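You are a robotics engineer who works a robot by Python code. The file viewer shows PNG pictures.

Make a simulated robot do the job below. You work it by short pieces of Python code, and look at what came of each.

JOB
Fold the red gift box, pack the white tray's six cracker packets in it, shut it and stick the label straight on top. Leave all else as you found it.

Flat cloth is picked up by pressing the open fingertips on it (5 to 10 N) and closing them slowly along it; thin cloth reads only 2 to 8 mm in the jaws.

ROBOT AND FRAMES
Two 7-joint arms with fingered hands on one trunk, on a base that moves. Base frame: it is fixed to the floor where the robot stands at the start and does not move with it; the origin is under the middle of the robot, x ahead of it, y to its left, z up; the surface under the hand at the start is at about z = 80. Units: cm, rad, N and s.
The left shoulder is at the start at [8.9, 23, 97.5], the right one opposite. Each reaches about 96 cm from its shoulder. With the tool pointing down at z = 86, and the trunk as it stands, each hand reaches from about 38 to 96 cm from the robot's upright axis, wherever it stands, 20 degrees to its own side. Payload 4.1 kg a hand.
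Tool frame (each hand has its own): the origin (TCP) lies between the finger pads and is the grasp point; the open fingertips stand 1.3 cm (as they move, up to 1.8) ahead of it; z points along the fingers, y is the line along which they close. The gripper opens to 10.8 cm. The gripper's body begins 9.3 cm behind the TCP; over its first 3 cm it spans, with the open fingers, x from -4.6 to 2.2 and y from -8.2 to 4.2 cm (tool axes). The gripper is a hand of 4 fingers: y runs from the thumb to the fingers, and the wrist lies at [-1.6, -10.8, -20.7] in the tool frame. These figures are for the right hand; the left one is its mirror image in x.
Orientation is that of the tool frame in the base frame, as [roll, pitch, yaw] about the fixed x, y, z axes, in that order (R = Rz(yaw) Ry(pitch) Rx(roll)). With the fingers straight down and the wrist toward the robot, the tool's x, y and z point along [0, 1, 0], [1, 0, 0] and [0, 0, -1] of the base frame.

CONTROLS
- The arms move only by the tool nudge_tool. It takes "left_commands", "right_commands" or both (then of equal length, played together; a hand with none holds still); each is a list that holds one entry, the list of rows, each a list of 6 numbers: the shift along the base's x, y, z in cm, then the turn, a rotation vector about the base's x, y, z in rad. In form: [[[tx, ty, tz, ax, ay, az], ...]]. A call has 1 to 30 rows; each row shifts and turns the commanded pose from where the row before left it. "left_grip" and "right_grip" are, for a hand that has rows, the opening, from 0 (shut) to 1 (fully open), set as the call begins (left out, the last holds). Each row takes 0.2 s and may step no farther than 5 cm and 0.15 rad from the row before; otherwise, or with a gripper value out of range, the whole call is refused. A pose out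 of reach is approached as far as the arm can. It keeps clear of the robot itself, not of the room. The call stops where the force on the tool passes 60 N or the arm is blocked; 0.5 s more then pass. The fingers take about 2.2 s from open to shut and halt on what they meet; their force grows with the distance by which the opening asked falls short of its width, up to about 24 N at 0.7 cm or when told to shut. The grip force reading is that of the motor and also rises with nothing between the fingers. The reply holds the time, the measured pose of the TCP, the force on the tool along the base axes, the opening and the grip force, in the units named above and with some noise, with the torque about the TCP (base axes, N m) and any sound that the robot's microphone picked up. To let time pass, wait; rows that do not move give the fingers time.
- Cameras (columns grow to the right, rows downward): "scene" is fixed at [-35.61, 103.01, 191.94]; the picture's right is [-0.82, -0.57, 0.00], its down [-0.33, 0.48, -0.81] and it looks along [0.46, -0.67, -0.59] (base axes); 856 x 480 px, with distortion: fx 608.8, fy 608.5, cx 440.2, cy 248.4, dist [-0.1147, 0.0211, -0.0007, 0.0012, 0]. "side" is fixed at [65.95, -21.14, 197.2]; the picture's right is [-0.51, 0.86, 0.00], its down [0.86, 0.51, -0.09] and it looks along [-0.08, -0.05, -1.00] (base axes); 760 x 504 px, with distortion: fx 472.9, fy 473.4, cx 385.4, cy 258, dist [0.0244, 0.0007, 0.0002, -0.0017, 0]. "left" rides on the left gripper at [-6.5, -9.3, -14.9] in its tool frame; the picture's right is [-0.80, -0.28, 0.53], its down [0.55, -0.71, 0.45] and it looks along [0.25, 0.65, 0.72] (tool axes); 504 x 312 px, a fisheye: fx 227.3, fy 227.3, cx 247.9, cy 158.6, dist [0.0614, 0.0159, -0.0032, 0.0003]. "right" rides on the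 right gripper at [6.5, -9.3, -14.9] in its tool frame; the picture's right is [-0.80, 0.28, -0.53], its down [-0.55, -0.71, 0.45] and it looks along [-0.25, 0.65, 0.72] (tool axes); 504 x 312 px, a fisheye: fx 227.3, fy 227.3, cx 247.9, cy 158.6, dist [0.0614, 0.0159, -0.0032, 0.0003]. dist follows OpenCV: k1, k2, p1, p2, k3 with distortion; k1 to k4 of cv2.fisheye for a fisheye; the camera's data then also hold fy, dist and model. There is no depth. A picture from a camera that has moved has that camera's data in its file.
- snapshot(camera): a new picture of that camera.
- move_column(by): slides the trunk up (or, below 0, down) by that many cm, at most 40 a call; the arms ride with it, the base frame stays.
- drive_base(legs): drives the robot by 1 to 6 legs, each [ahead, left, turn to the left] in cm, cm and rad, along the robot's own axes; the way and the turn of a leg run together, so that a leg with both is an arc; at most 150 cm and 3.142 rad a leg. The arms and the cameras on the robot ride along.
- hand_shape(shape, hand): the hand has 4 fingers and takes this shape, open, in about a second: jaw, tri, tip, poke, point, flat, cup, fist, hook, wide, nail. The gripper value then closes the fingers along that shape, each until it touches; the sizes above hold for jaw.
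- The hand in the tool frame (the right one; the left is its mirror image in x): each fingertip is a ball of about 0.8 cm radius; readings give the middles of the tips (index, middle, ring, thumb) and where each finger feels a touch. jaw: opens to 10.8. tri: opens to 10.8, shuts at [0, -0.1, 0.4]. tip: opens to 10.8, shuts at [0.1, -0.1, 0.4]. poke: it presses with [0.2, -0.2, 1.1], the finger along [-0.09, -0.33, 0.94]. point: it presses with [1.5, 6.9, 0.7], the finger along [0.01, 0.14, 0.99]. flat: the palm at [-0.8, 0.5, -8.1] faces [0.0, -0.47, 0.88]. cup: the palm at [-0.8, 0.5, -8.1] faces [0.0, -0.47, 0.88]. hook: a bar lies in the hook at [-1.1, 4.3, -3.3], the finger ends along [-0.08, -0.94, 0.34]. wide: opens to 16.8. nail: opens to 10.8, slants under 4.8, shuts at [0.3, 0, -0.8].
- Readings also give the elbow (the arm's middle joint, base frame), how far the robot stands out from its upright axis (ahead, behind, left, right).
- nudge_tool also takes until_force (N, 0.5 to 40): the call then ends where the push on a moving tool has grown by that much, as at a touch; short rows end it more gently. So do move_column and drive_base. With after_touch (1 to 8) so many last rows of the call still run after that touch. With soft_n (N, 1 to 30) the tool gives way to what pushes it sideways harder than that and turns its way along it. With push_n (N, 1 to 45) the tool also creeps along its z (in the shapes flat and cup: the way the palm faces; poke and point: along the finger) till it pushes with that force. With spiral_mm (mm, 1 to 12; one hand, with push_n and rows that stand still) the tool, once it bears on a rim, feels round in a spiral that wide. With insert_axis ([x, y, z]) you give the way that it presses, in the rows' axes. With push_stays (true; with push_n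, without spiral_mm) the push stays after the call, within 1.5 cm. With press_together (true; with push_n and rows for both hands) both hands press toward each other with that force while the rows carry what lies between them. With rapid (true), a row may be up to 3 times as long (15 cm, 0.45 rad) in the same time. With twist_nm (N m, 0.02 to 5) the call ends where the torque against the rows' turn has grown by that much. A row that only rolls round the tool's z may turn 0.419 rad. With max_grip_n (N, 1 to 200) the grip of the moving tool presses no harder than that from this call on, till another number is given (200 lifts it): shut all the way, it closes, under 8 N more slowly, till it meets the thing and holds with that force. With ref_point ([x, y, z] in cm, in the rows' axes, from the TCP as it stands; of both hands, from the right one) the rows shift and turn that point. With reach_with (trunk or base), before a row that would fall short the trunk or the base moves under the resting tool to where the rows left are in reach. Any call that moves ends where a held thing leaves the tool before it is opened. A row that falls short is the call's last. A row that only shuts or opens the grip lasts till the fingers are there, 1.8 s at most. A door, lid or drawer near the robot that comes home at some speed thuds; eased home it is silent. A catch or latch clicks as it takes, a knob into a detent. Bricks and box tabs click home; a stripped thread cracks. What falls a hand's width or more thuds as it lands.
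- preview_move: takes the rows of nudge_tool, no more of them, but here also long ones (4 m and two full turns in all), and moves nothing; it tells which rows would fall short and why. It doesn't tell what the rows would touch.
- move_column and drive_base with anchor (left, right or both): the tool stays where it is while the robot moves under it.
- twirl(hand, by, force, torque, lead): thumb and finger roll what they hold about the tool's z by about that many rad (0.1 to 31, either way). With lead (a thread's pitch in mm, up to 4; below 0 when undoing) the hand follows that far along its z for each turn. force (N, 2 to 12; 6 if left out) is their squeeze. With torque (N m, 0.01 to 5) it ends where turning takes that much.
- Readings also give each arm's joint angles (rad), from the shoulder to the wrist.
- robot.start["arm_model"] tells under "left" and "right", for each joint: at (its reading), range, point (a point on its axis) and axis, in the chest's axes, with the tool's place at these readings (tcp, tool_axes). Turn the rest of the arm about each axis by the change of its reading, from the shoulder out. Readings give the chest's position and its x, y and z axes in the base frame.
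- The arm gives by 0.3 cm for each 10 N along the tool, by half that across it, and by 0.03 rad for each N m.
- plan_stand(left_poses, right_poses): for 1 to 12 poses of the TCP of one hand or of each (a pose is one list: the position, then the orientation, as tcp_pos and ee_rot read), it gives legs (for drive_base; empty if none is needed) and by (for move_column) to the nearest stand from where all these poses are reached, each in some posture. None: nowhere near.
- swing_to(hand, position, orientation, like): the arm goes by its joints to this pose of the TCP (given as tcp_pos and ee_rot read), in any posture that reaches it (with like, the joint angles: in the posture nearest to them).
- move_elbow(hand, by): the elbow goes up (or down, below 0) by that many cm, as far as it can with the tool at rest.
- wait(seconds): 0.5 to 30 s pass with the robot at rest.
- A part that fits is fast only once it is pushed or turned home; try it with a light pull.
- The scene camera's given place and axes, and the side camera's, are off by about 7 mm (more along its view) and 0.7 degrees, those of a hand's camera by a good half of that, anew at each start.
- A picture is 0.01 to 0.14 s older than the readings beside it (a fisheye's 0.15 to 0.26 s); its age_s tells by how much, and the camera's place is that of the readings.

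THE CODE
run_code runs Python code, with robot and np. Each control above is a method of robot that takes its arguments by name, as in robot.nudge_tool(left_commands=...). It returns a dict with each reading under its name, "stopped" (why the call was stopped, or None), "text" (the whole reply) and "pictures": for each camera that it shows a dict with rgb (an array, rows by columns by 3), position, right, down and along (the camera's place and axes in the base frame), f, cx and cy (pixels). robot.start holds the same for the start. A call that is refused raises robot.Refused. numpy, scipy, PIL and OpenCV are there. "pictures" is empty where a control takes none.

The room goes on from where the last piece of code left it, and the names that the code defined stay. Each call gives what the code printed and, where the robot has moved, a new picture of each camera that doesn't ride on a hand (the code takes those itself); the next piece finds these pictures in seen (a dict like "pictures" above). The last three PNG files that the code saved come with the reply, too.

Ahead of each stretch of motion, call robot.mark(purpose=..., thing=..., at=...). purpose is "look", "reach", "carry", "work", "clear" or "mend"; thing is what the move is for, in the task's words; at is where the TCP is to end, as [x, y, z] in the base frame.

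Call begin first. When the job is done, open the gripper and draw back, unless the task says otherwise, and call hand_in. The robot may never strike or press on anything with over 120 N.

Request:
begin()

```text
The code runs in /workdir/runs/start0.
time: 0.0
left_tcp_pos: [57.09, -4.66, 109.92]
left_ee_rot: [-3.14, -0.001, 1.57]
left_ft_force: [-1.2, -1.2, 0.9]
left_wrist_torque: [-0.03, -0.03, 0.01]
left_opening: 10.78
left_finger_force: 0.0
left_shape: jaw
left_fingertips: [[-0.89, 6.11, 0.4], [0.98, 6.2, 0.42], [2.77, 6.2, 0.03], [0.7, -6.15, 0.25]]
left_joint angles: [2.105, 0.675, -1.122, 1.326, -1.649, 1.733, -2.035]
left_elbow: [39.45, 28.12, 119.77]
right_tcp_pos: [39.02, -55.1, 92.52]
right_ee_rot: [-3.141, 0.001, 1.573]
right_ft_force: [-0.4, -0.2, -0.5]
right_wrist_torque: [0.05, 0.0, -0.01]
right_opening: 10.78
right_finger_force: 0.1
right_shape: jaw
right_fingertips: [[0.88, 6.1, 0.44], [-0.87, 6.22, 0.44], [-2.79, 6.17, -0.02], [-0.75, -6.11, 0.2]]
right_joint angles: [-0.588, 1.452, 1.18, 2.229, 1.637, -1.504, 0.438]
right_elbow: [-0.3, -61.96, 94.45]
trunk travel left (down, up): [-45.0, 49.0]
robot x, y, heading: [-0.01, -0.3, -0.003]
stands out: [65.3, 28.9, 35.2, 69.0]
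chest position: [0.32, -0.15, 94.27]
chest axes: [[1.0, 0.0, -0.0027], [0.0, 1.0, 0.0022], [0.0027, -0.0022, 1.0]]
at 0 s; pictures: scene, side
```

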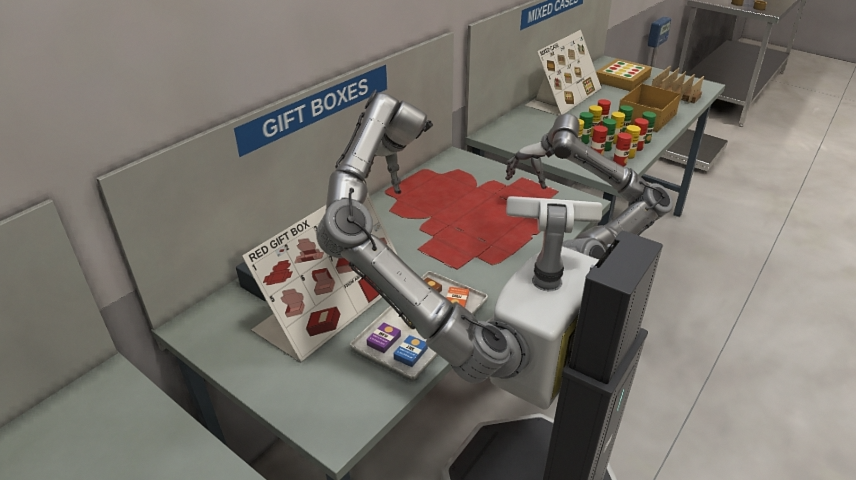

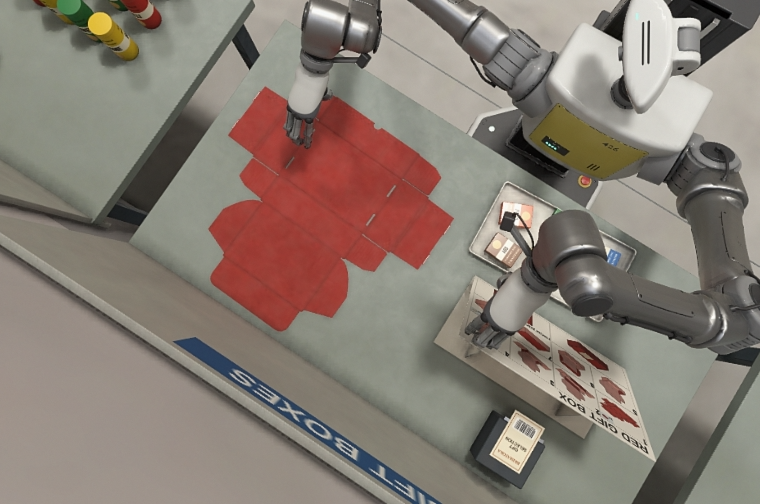

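```python
import numpy as np, cv2
from PIL import Image
print(robot.start.keys())
for k,v in robot.start.items():
    if k not in ('pictures','text'): print(k, v)
P={}
for c in ['scene','side','left','right']:
    r=robot.snapshot(camera=c)
    P[c]=r['pictures'][c]
    print(c,{k:v for k,v in P[c].items() if k!='rgb'})
def save(name,img,s=1,crop=None):
    if isinstance(img,dict): img=img['rgb']
    im=Image.fromarray(np.asarray(img).astype(np.uint8))
    if crop: im=im.crop(crop)
    if s!=1: im=im.resize((int(im.width*s),int(im.height*s)),Image.LANCZOS)
    im.save(name)
save('left.png',P['left'],2.5);save('right.png',P['right'],2.5)
save('card.png',P['scene'],6,(230,200,420,380))
```

```text
dict_keys(['stopped', 'text', 'time', 'left_tcp_pos', 'left_ee_rot', 'left_ft_force', 'left_wrist_torque', 'left_opening', 'left_finger_force', 'left_shape', 'left_fingertips', 'left_joint angles', 'left_elbow', 'right_tcp_pos', 'right_ee_rot', 'right_ft_force', 'right_wrist_torque', 'right_opening', 'right_finger_force', 'right_shape', 'right_fingertips', 'right_joint angles', 'right_elbow', 'trunk travel left (down, up)', 'robot x, y, heading', 'stands out', 'chest position', 'chest axes', 'pictures', 'arm_model'])
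stopped None
time 0.0
left_tcp_pos [57.09, -4.66, 109.92]
left_ee_rot [-3.14, -0.001, 1.57]
left_ft_force [-1.2, -1.2, 0.9]
left_wrist_torque [-0.03, -0.03, 0.01]
left_opening 10.78
left_finger_force 0.0
left_shape jaw
left_fingertips [[-0.89, 6.11, 0.4], [0.98, 6.2, 0.42], [2.77, 6.2, 0.03], [0.7, -6.15, 0.25]]
left_joint angles [2.105, 0.675, -1.122, 1.326, -1.649, 1.733, -2.035]
left_elbow [39.45, 28.12, 119.77]
right_tcp_pos [39.02, -55.1, 92.52]
right_ee_rot [-3.141, 0.001, 1.573]
right_ft_force [-0.4, -0.2, -0.5]
right_wrist_torque [0.05, 0.0, -0.01]
right_opening 10.78
right_finger_force 0.1
right_shape jaw
right_fingertips [[0.88, 6.1, 0.44], [-0.87, 6.22, 0.44], [-2.79, 6.17, -0.02], [-0.75, -6.11, 0.2]]
right_joint angles [-0.588, 1.452, 1.18, 2.229, 1.637, -1.504, 0.438]
right_elbow [-0.3, -61.96, 94.45]
trunk travel left (down, up) [-45.0, 49.0]
robot x, y, heading [-0.01, -0.3, -0.003]
stands out [65.3, 28.9, 35.2, 69.0]
chest position [0.32, -0.15, 94.27]
chest axes [[1.0, 0.0, -0.0027], [0.0, 1.0, 0.0022], [0.0027, -0.0022, 1.0]]
arm_model {'left': {'at': [2.10469, 0.67474, -1.12207, 1.3268, -1.64916, 1.73346, -2.03488], 'range': [[-1.15192, 2.96706], [-0.40143, 2.56563], [-2.56563, 2.56563], [0.03491, 2.51327], [-2.86234, 2.86234], [-2.00713, 2.00713], [-3.00197, 3.00197]], 'point': [[6.74, 16.77, 0.01], [8.61, 23.17, 3.14], [17.79, 25.59, 9.6], [39.42, 28.21, 25.52], [44.5, 20.28, 31.25], [45.56, -2.42, 36.7], [48.89, -2.44, 32.32]], 'axis': [[0.0008, -0.956, -0.2934], [-0.5111, -0.2526, 0.8216], [-0.7996, -0.211, -0.5623], [0.5973, -0.182, -0.7811], [-0.2537, 0.881, -0.3993], [0.7117, 0.4496, 0.5397], [-0.6053, 0.0026, 0.796]], 'slides': [False, False, False, False, False, False, False], 'tcp': [56.47, -4.11, 16.06], 'tool_axes': [[-0.0001, 1.0, -0.0034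], [1.0, 0.0002, 0.0043], [0.0043, -0.0034, -1.0]]}, 'right': {'at': [-0.58905, 1.45159, 1.18019, 2.22896, 1.63764, -1.50482, 0.43843], 'range': [[-1.15192, 2.96706], [-0.40143, 2.56563], [-2.56563, 2.56563], [0.03491, 2.51327], [-2.86234, 2.86234], [-2.00713, 2.00713], [-3.00197, 3.00197]], 'point': [[6.74, -16.36, 0.08], [5.53, -23.61, 0.45], [2.94, -34.78, -0.15], [-0.64, -61.53, 0.3], [8.32, -59.86, 6.5], [27.56, -56.19, 19.25], [30.89, -56.2, 14.87]], 'axis': [[-0.0008, -0.9547, 0.2976], [-0.8329, 0.1653, 0.5281], [-0.226, -0.9727, -0.0519], [-0.5778, 0.091, 0.8111], [0.7587, 0.4262, 0.4927], [0.3389, -0.9041, 0.2604], [0.6052, -0.0024, -0.796]], 'slides': [False, False, False, False, False, False, False], 'tcp': [38.47, -54.64, -1.4], 'tool_axes': [[-0.001, 1.0, -0.0037], [1.0, 0.001, 0.0043], [0.0043, -0.0037, -1.0]]}}
scene {'position': array([-35.61, 103.01, 191.94]), 'right': array([-0.8244, -0.566 ,  0.    ]), 'down': array([-0.3322,  0.484 , -0.8096]), 'along': array([ 0.4582, -0.6674, -0.587 ]), 'f': 608.8, 'cx': 440.2, 'cy': 248.4, 'fy': 608.5, 'dist': array([-0.1147,  0.0211, -0.0007,  0.0012,  0.    ]), 'model': 'radial', 'age_s': 0.084}
side {'position': array([ 65.95, -21.14, 197.2 ]), 'right': array([-0.5092,  0.8607,  0.    ]), 'down': array([ 0.8572,  0.5071, -0.0892]), 'along': array([-0.0767, -0.0454, -0.996 ]), 'f': 472.9, 'cx': 385.4, 'cy': 258.0, 'fy': 473.4, 'dist': array([ 0.0244,  0.0007,  0.0002, -0.0017,  0.    ]), 'model': 'radial', 'age_s': 0.055}
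left {'position': array([ 47.78, -11.29, 124.86]), 'right': array([-0.2835, -0.7977, -0.5322]), 'down': array([-0.7058,  0.5493, -0.4474]), 'along': array([ 0.6493,  0.2488, -0.7187]), 'f': 227.3, 'cx': 247.9, 'cy': 158.6, 'fy': 227.3, 'dist': array([ 0.0614,  0.0159, -0.0032,  0.0003]), 'model': 'fisheye', 'age_s': 0.214}
right {'position': array([ 29.73, -48.61, 107.53]), 'right': array([ 0.2836, -0.7985,  0.5309]), 'down': array([-0.7061, -0.5485, -0.4479]), 'along': array([ 0.6489, -0.2478, -0.7194]), 'f': 227.3, 'cx': 247.9, 'cy': 158.6, 'fy': 227.3, 'dist': array([ 0.0614,  0.0159, -0.0032,  0.0003]), 'model': 'fisheye', 'age_s': 0.183}
at 0 s; pictures: left.png, right.png, card.png
```

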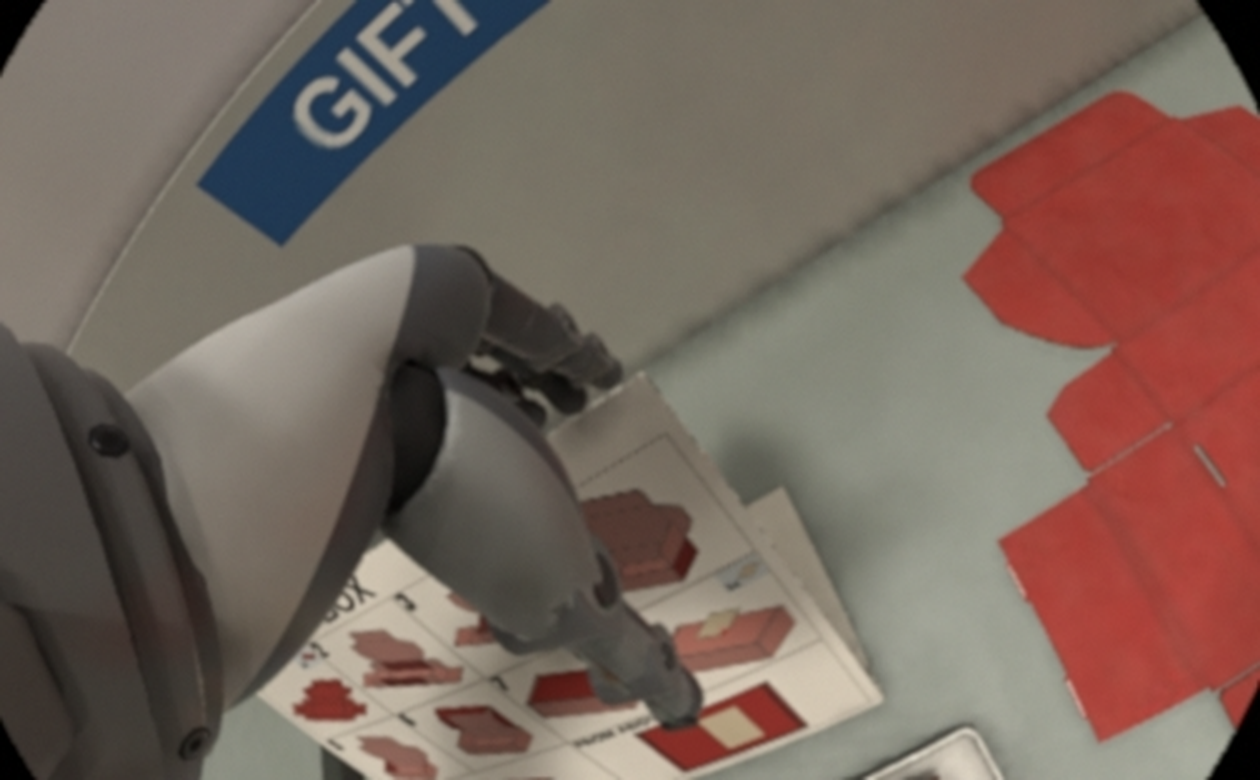

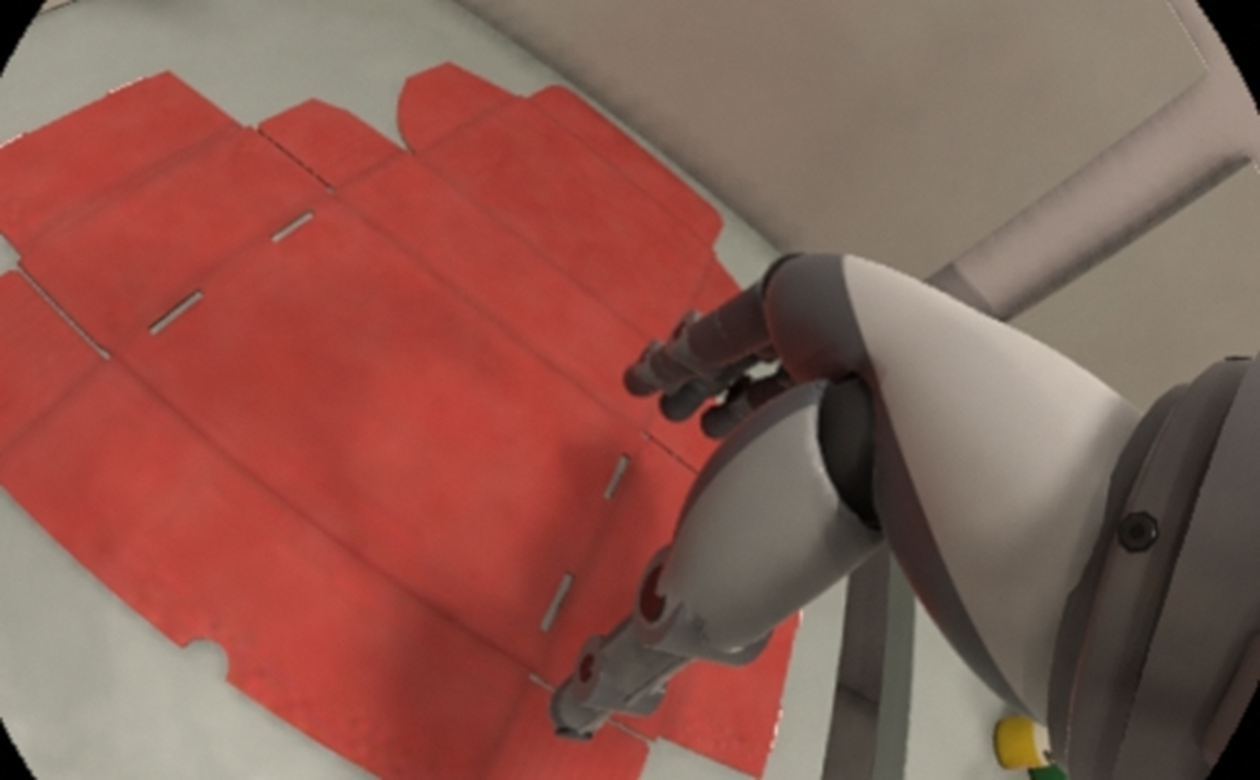

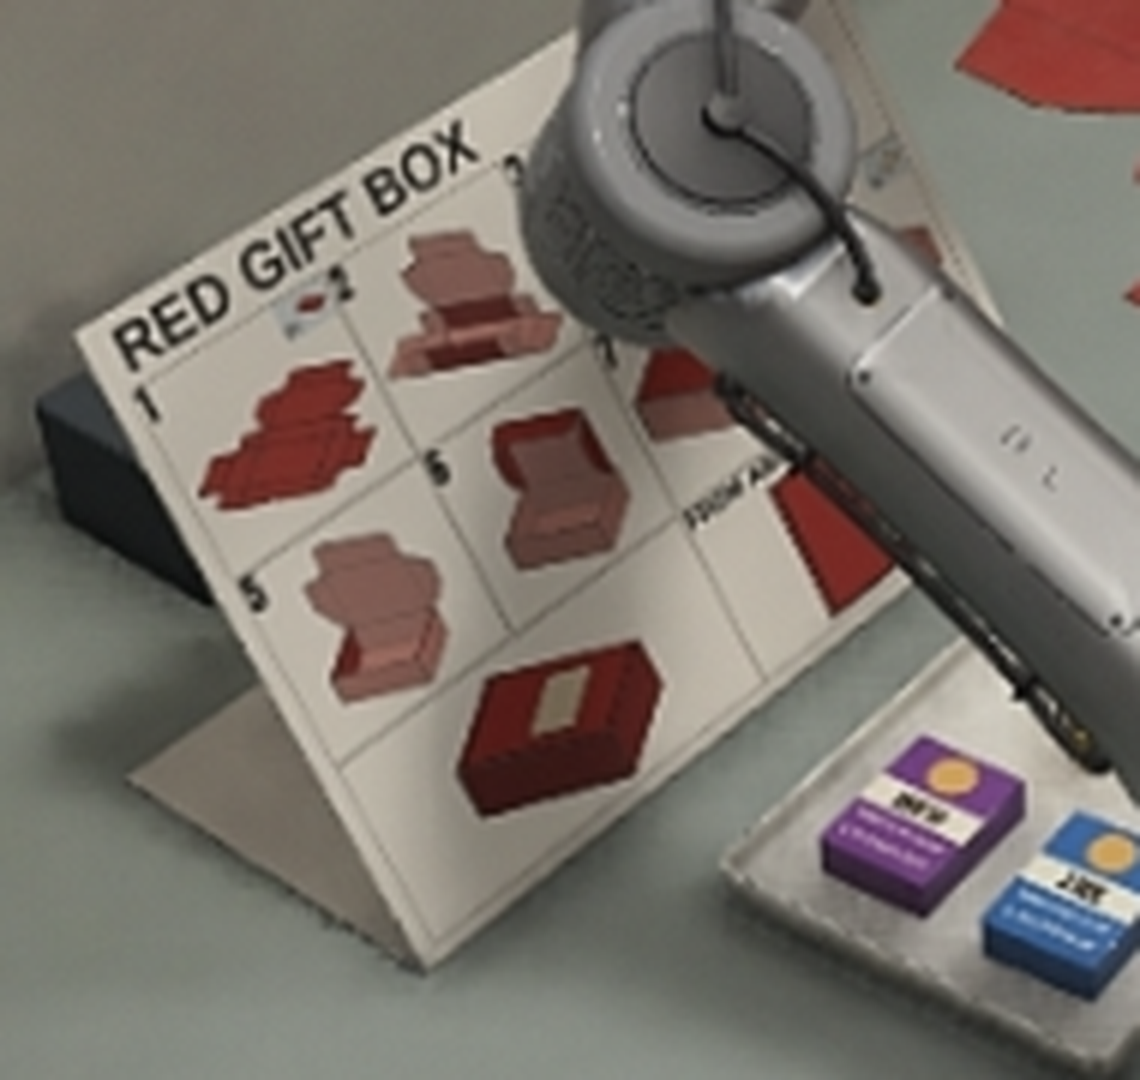

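```python
from scipy.spatial.transform import Rotation as Rot
from PIL import ImageDraw
import time
def proj(cam,X):
    X=np.asarray(X,float); sh=X.shape[:-1]; X=X.reshape(-1,3)-np.asarray(cam['position'])
    x=X@np.asarray(cam['right']); y=X@np.asarray(cam['down']); z=X@np.asarray(cam['along'])
    d=cam['dist']
    if cam['model']=='fisheye':
        r=np.hypot(x,y)+1e-12; th=np.arctan2(r,z)
        td=th*(1+d[0]*th**2+d[1]*th**4+d[2]*th**6+d[3]*th**8)
        u=x/r*td; v=y/r*td
    else:
        a=x/z;b=y/z;r2=a*a+b*b;k=1+d[0]*r2+d[1]*r2**2+d[4]*r2**3
        u=a*k+2*d[2]*a*b+d[3]*(r2+2*a*a); v=b*k+d[2]*(r2+2*b*b)+2*d[3]*a*b
    return np.stack([u*cam['f']+cam['cx'],v*cam['fy']+cam['cy']],-1).reshape(sh+(2,))
def ray(cam,uv):
    uv=np.asarray(uv,float).reshape(-1,1,2)
    K=np.array([[cam['f'],0,cam['cx']],[0,cam['fy'],cam['cy']],[0,0,1]])
    if cam['model']=='fisheye':
        u=(uv[:,0,0]-cam['cx'])/cam['f'];v=(uv[:,0,1]-cam['cy'])/cam['fy'];td=np.hypot(u,v)+1e-12;th=td.copy();d=cam['dist']
        for _ in range(30): th=td/(1+d[0]*th**2+d[1]*th**4+d[2]*th**6+d[3]*th**8)
        D=np.stack([u/td*np.sin(th),v/td*np.sin(th),np.cos(th)],-1)
    else:
        p=cv2.undistortPoints(uv,K,np.asarray(cam['dist'],float)).reshape(-1,2); D=np.c_[p,np.ones(len(p))]
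    D=D@np.array([cam['right'],cam['down'],cam['along']]); return D/np.linalg.norm(D,axis=1,keepdims=True)
def onz(cam,uv,z):
    D=ray(cam,uv); o=np.asarray(cam['position']); return o+D*((z-o[2])/D[:,2])[:,None]
def tri(obs):
    A=np.zeros((3,3));b=np.zeros(3)
    for cam,uv in obs:
        d=ray(cam,uv)[0];M=np.eye(3)-np.outer(d,d);A+=M;b+=M@np.asarray(cam['position'])
    X=np.linalg.solve(A,b); return X,[np.round(proj(c,X)-np.array(uv),1) for c,uv in obs]
def avg(c,n=8):
    L=[robot.snapshot(camera=c)['pictures'][c] for _ in range(n)]
    p=dict(L[-1]); p['rgb']=np.mean([l['rgb'].astype(float) for l in L],0).astype(np.float32)
    for k in ['position','right','down','along']: p[k]=np.mean([l[k] for l in L],0)
    return p
def ortho(cam,xr,yr,z,s=14,grid=5,gain=1.0):
    # up = +x, left = +y
    xs=np.arange(xr[1],xr[0],-1/s); ys=np.arange(yr[1],yr[0],-1/s)
    Y,X=np.meshgrid(ys,xs); uv=proj(cam,np.stack([X,Y,np.full_like(X,z)],-1)).astype(np.float32)
    im=cv2.remap(np.asarray(cam['rgb'],np.float32),uv[...,0],uv[...,1],cv2.INTER_CUBIC)
    im=Image.fromarray(np.clip(im*gain,0,255).astype(np.uint8)); d=ImageDraw.Draw(im,'RGBA')
    if grid:
        for x in np.arange(np.ceil(xr[0]/grid)*grid,xr[1],grid):
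            v=(xr[1]-x)*s; d.line([(0,v),(im.width,v)],fill=(0,255,255,60)); d.text((2,v),'%g'%x,fill=(255,255,0,255))
        for y in np.arange(np.ceil(yr[0]/grid)*grid,yr[1],grid):
            u=(yr[1]-y)*s; d.line([(u,0),(u,im.height)],fill=(0,255,255,60)); d.text((u+2,2),'%g'%y,fill=(255,255,0,255))
    return np.array(im)
P0={c:avg(c,12) for c in ['scene','side','left','right']}
save('o_side.png',ortho(P0['side'],(20,90),(-75,0),80,16,gain=1.3))
save('o_right.png',ortho(P0['right'],(20,90),(-75,0),80,16,gain=1.3))
save('o_all.png',ortho(P0['side'],(10,100),(-80,65),80,10,grid=10,gain=1.3))
```

```text
at 0 s; pictures: o_side.png, o_right.png, o_all.png
```

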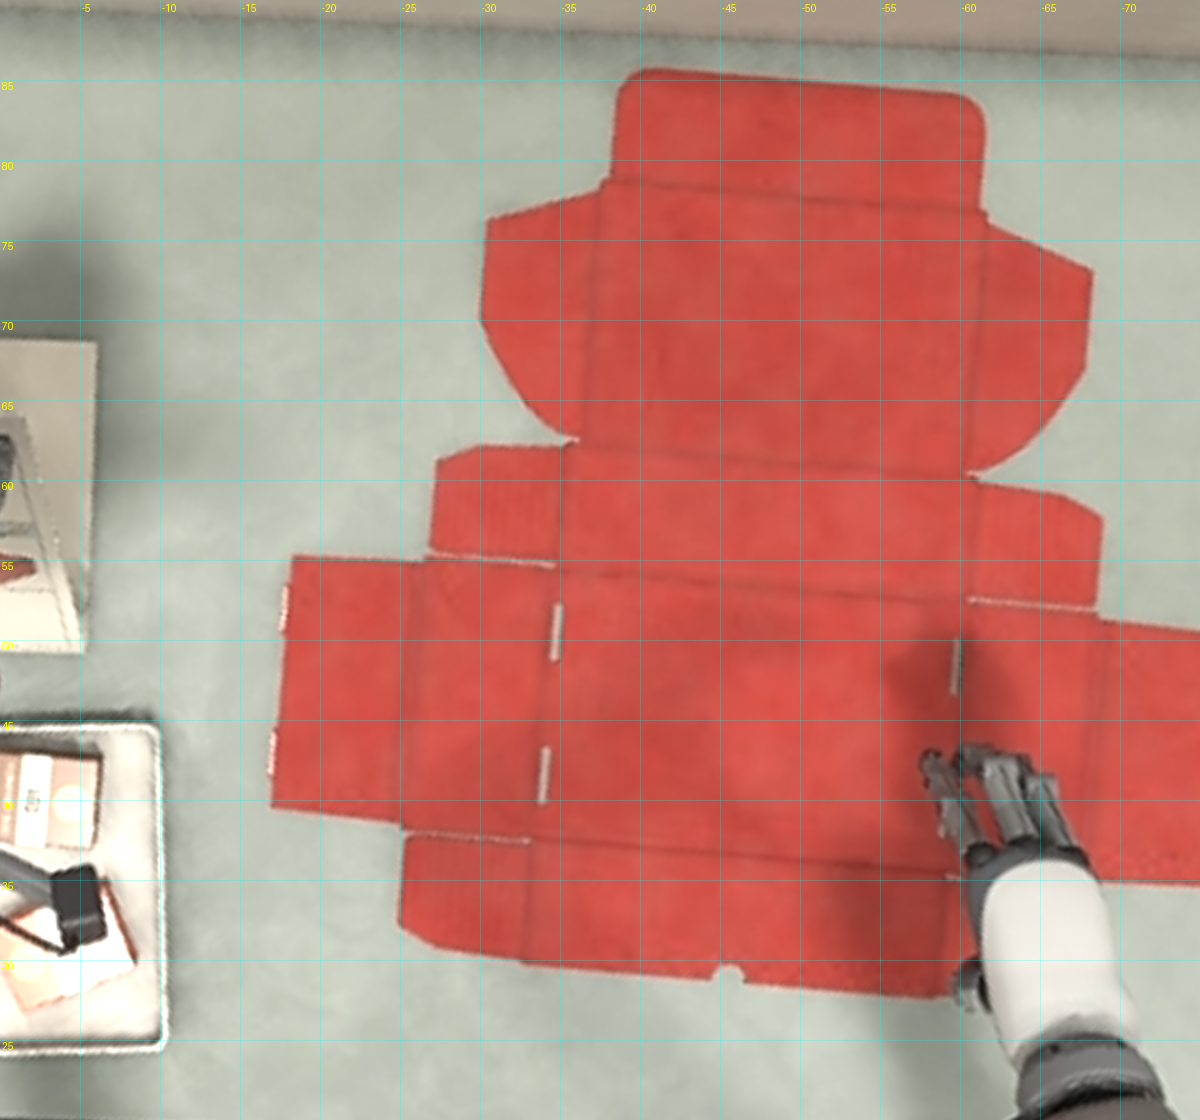

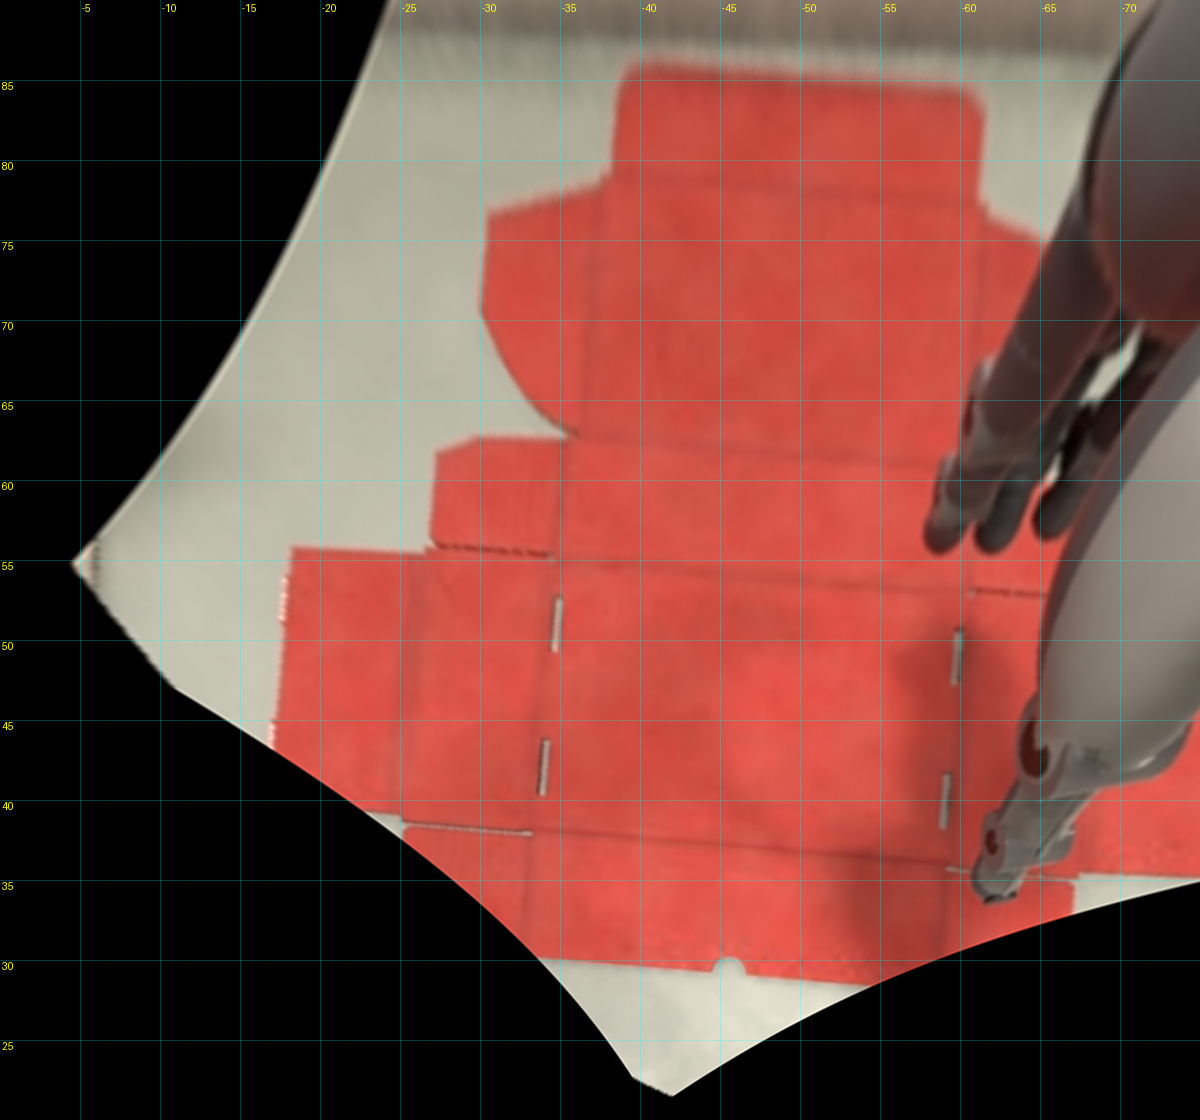

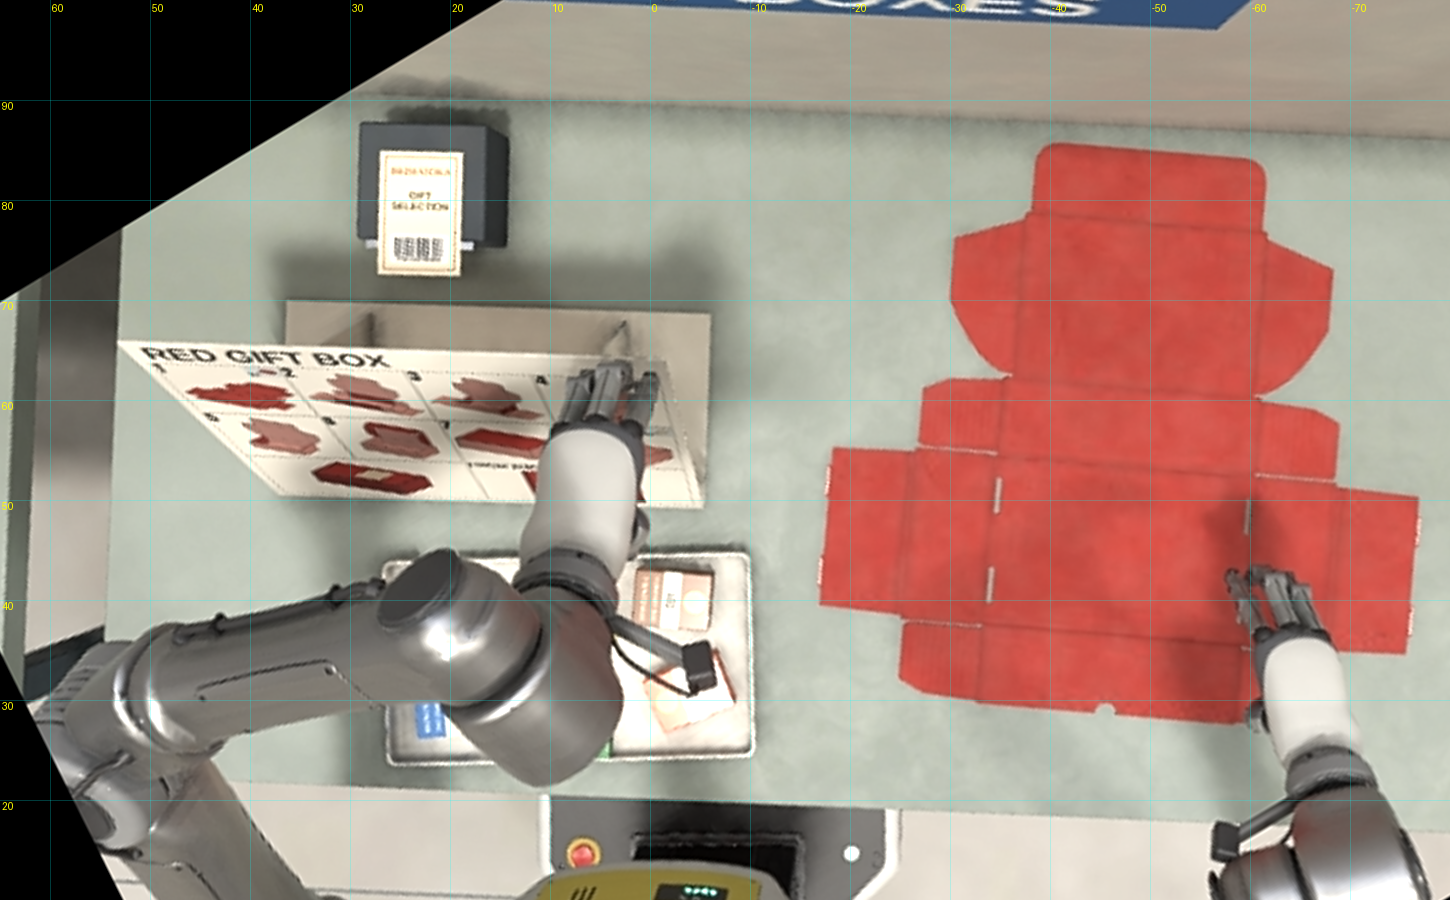

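```python
save('a.png',np.clip(P0['scene']['rgb']*1.3,0,255),6,(370,150,590,290))
save('b.png',np.clip(P0['left']['rgb']*1.4,0,255),6,(100,170,370,312))
save('c.png',np.clip(P0['side']['rgb']*1.2,0,255),5,(195,75,465,345))
```

```text
at 0 s; pictures: a.png, b.png, c.png
```

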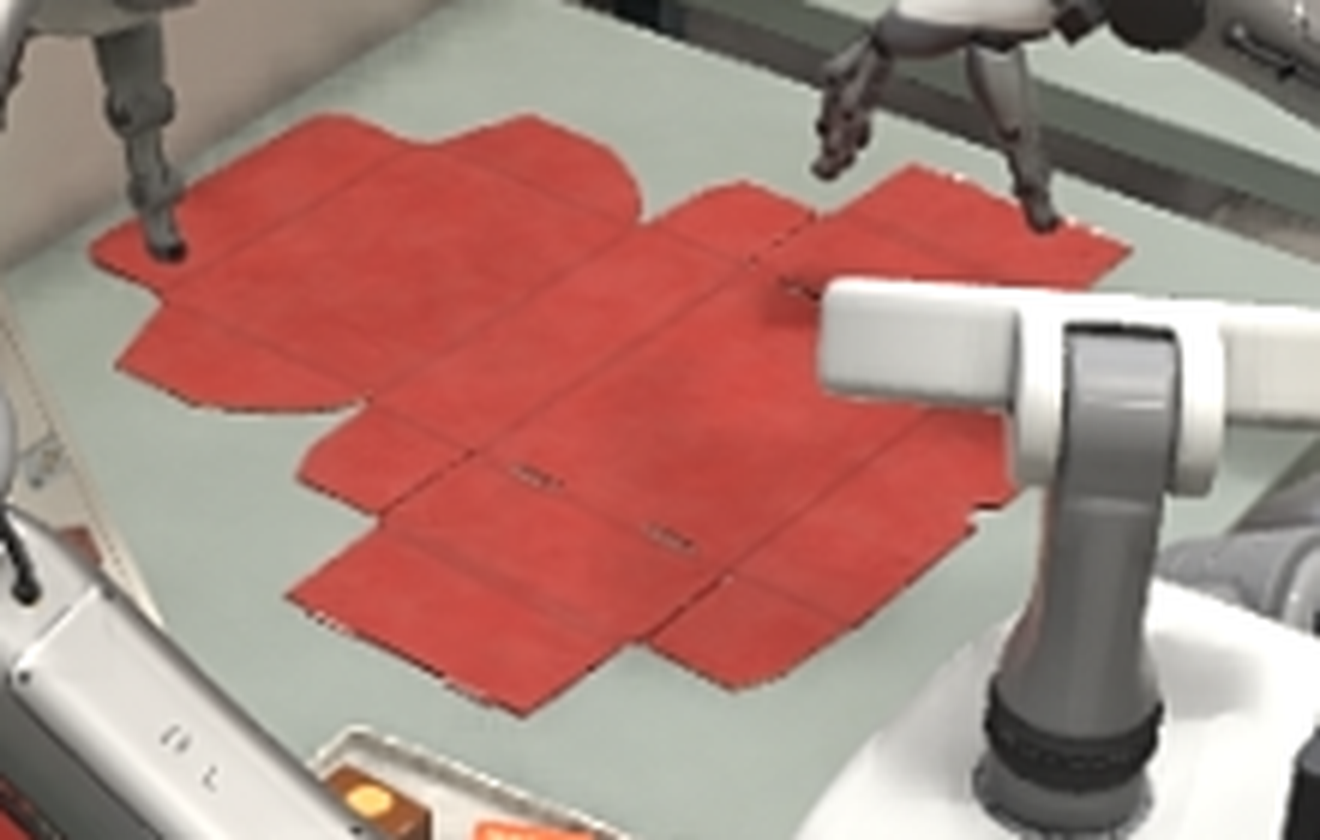

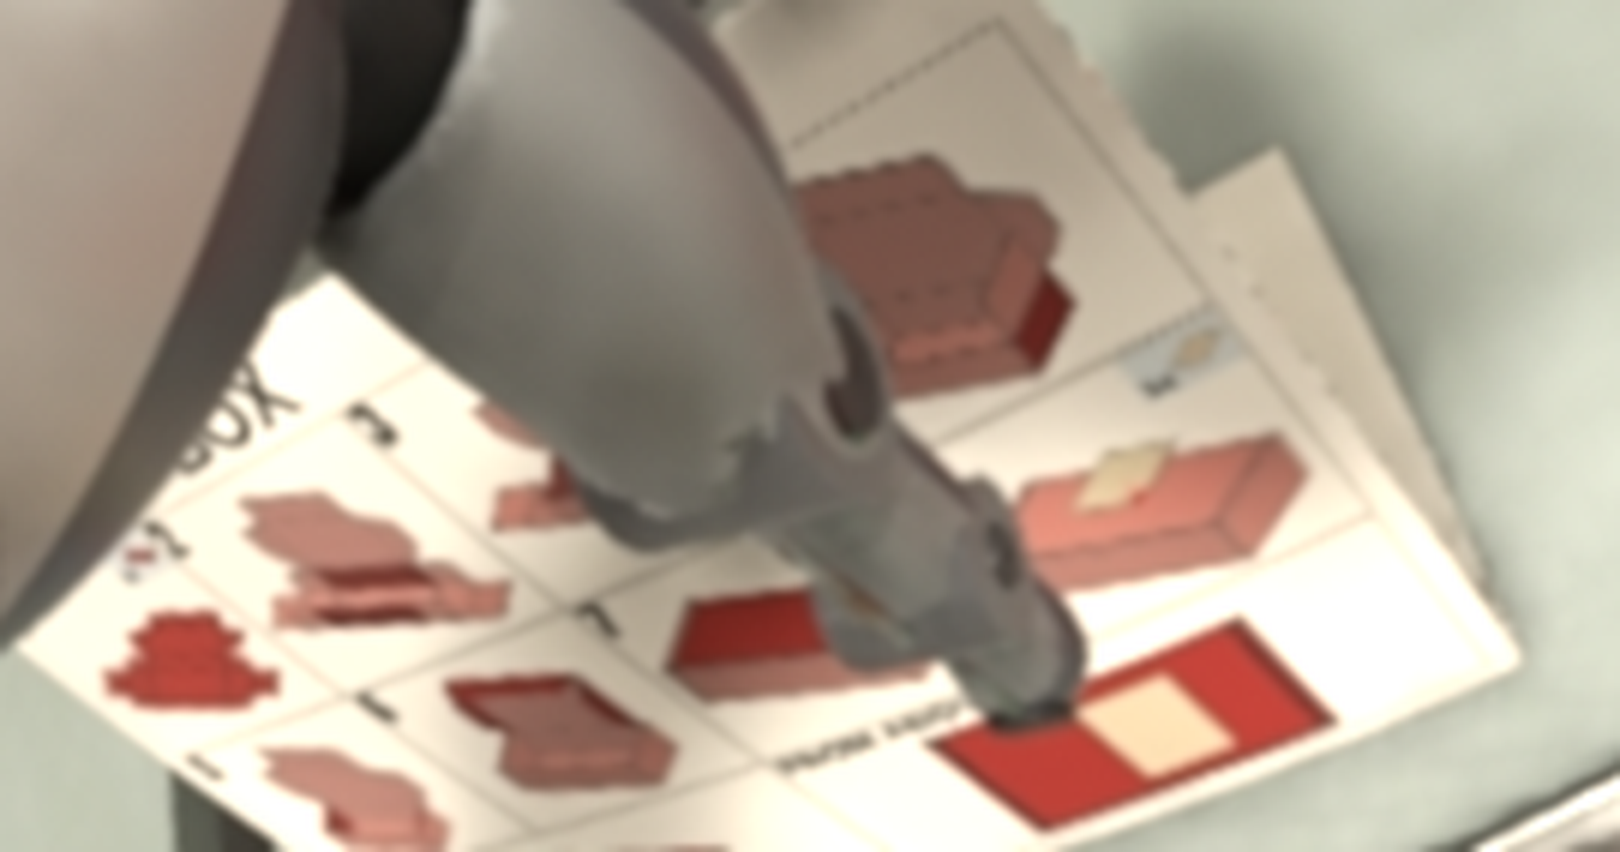

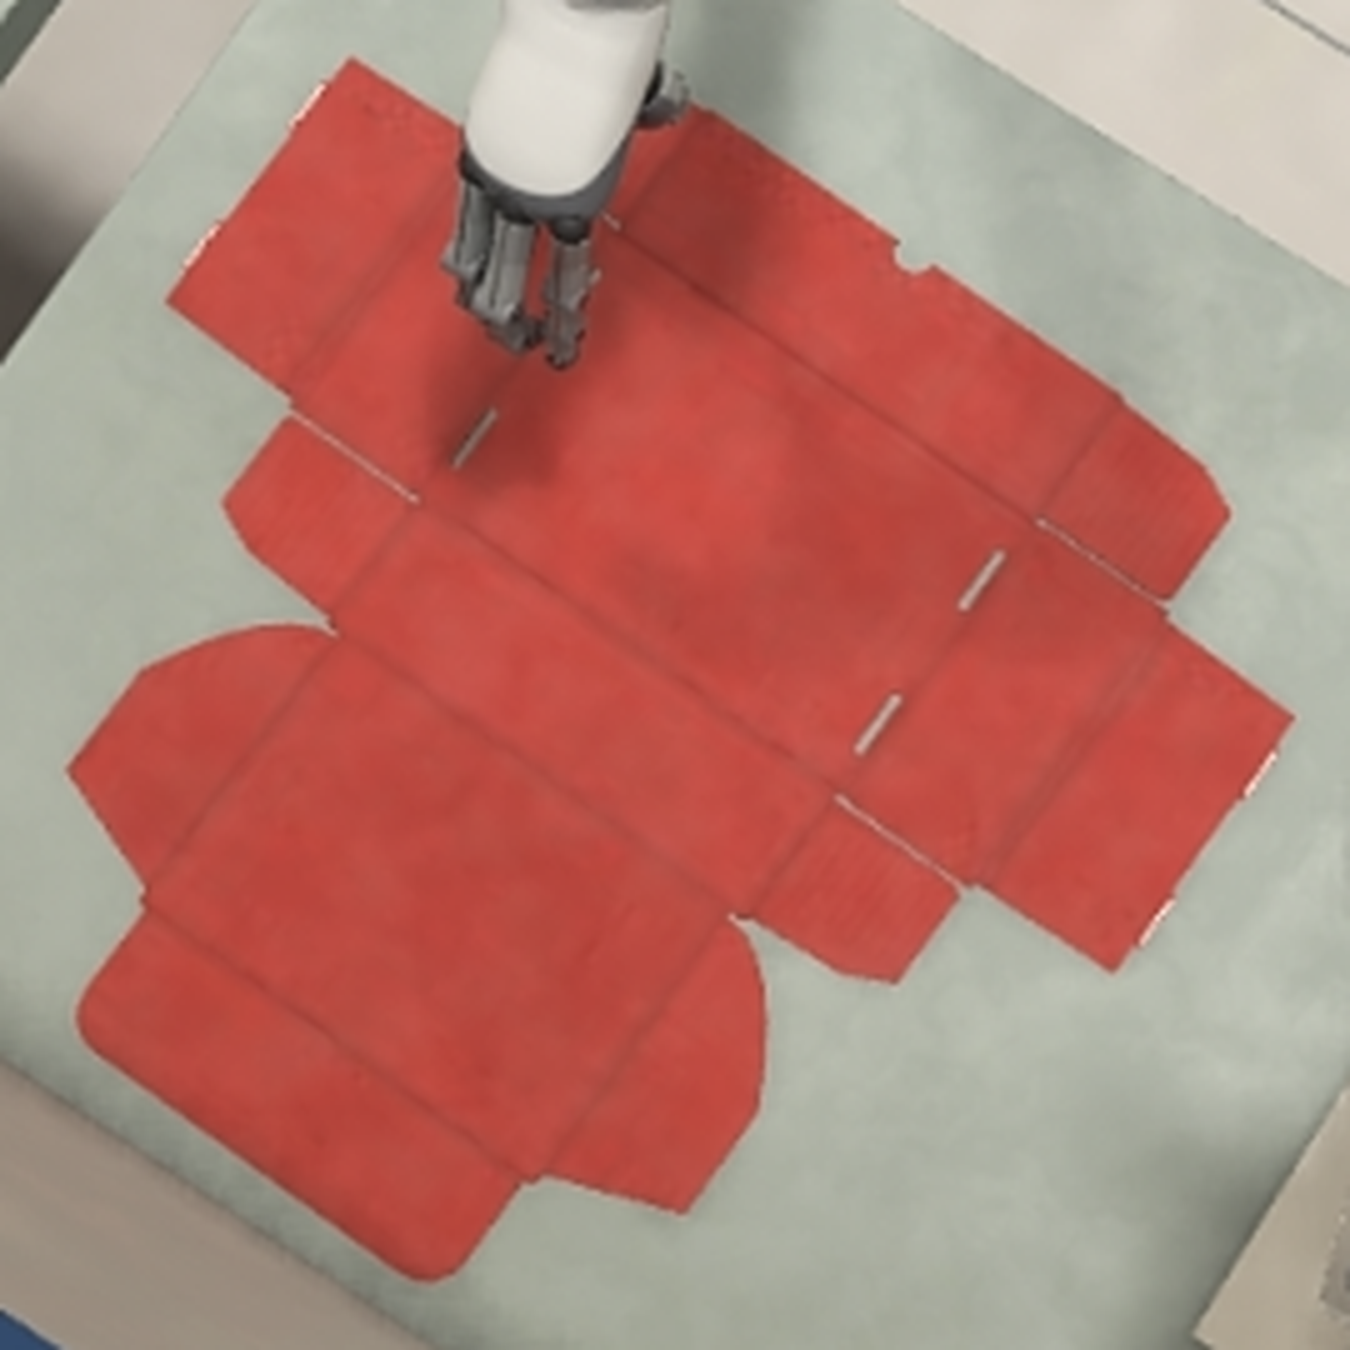

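```python
def ortho_f(cam,org,eu,ev,ur,vr,s=14,grid=2,gain=1.0,lab=True):
    # up = +eu, left = +ev
    us=np.arange(ur[1],ur[0],-1/s); vs=np.arange(vr[1],vr[0],-1/s)
    V,U=np.meshgrid(vs,us); X=np.asarray(org)+U[...,None]*np.asarray(eu)+V[...,None]*np.asarray(ev)
    uv=proj(cam,X).astype(np.float32)
    im=cv2.remap(np.asarray(cam['rgb'],np.float32),uv[...,0],uv[...,1],cv2.INTER_CUBIC)
    im=Image.fromarray(np.clip(im*gain,0,255).astype(np.uint8)); d=ImageDraw.Draw(im,'RGBA')
    if grid:
        for x in np.arange(np.ceil(ur[0]/grid)*grid,ur[1],grid):
            v=(ur[1]-x)*s; d.line([(0,v),(im.width,v)],fill=(0,255,255,45)); d.text((2,v),'%g'%x,fill=(0,0,255,255))
        for y in np.arange(np.ceil(vr[0]/grid)*grid,vr[1],grid):
            u=(vr[1]-y)*s; d.line([(u,0),(u,im.height)],fill=(0,255,255,45)); d.text((u+2,2),'%g'%y,fill=(0,0,255,255))
    return np.array(im)
def Rz(a): return Rot.from_euler('z',a).as_matrix()
def Rx(a): return Rot.from_euler('x',a).as_matrix()
def Ry(a): return Rot.from_euler('y',a).as_matrix()
D=np.deg2rad
yaw=D(-4.6); org=np.array([45.05,-46.75,80.0])
im=ortho_f(P0['side'],org,Rz(yaw)[:,0],Rz(yaw)[:,1],(-19,42),(-33,33),22,gain=1.35)
save('a.png',im)
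a=np.clip(P0['right']['rgb']*1.6,0,255)
im1=np.array(Image.fromarray(a.astype(np.uint8)).crop((205,235,285,305)).resize((800,700),Image.BICUBIC))
im2=np.array(Image.fromarray(a.astype(np.uint8)).crop((240,115,320,185)).resize((800,700),Image.BICUBIC))
save('b.png',np.hstack([im1,im2]))
# card corners
for n,(s_,c_) in dict(TL=((655,461),(242.5,255.5)),BL=((591,437),(301,362))).items(): pass
print(tri([(P0['side'],(655.5,461)),(P0['scene'],(242.5,255.5))]))
print(onz(P0['scene'],[(301,362),(251,329.5)],80))
print(onz(P0['side'],[(290,20),(131,242),(252,0),(101,219),(105,28),(130,50)],80))
```

```text
(array([ 66.12369203,  35.93586696, 107.90118704]), [array([1. , 2.4]), array([1.7, 0.4])])
[[53.07237369 35.66335478 80.        ]
 [72.59224632 34.96089671 80.        ]]
[[  16.34022159  -79.07651089   80.        ]
 [  85.52148764  -82.62907171   80.        ]
 [  16.80518925  -90.26018334   80.        ]
 [  84.44310051  -92.06081214   80.        ]
 [  42.58773855 -118.20159682   80.        ]
 [  44.22225125 -109.70206506   80.        ]]
at 0 s; pictures: a.png, b.png
```

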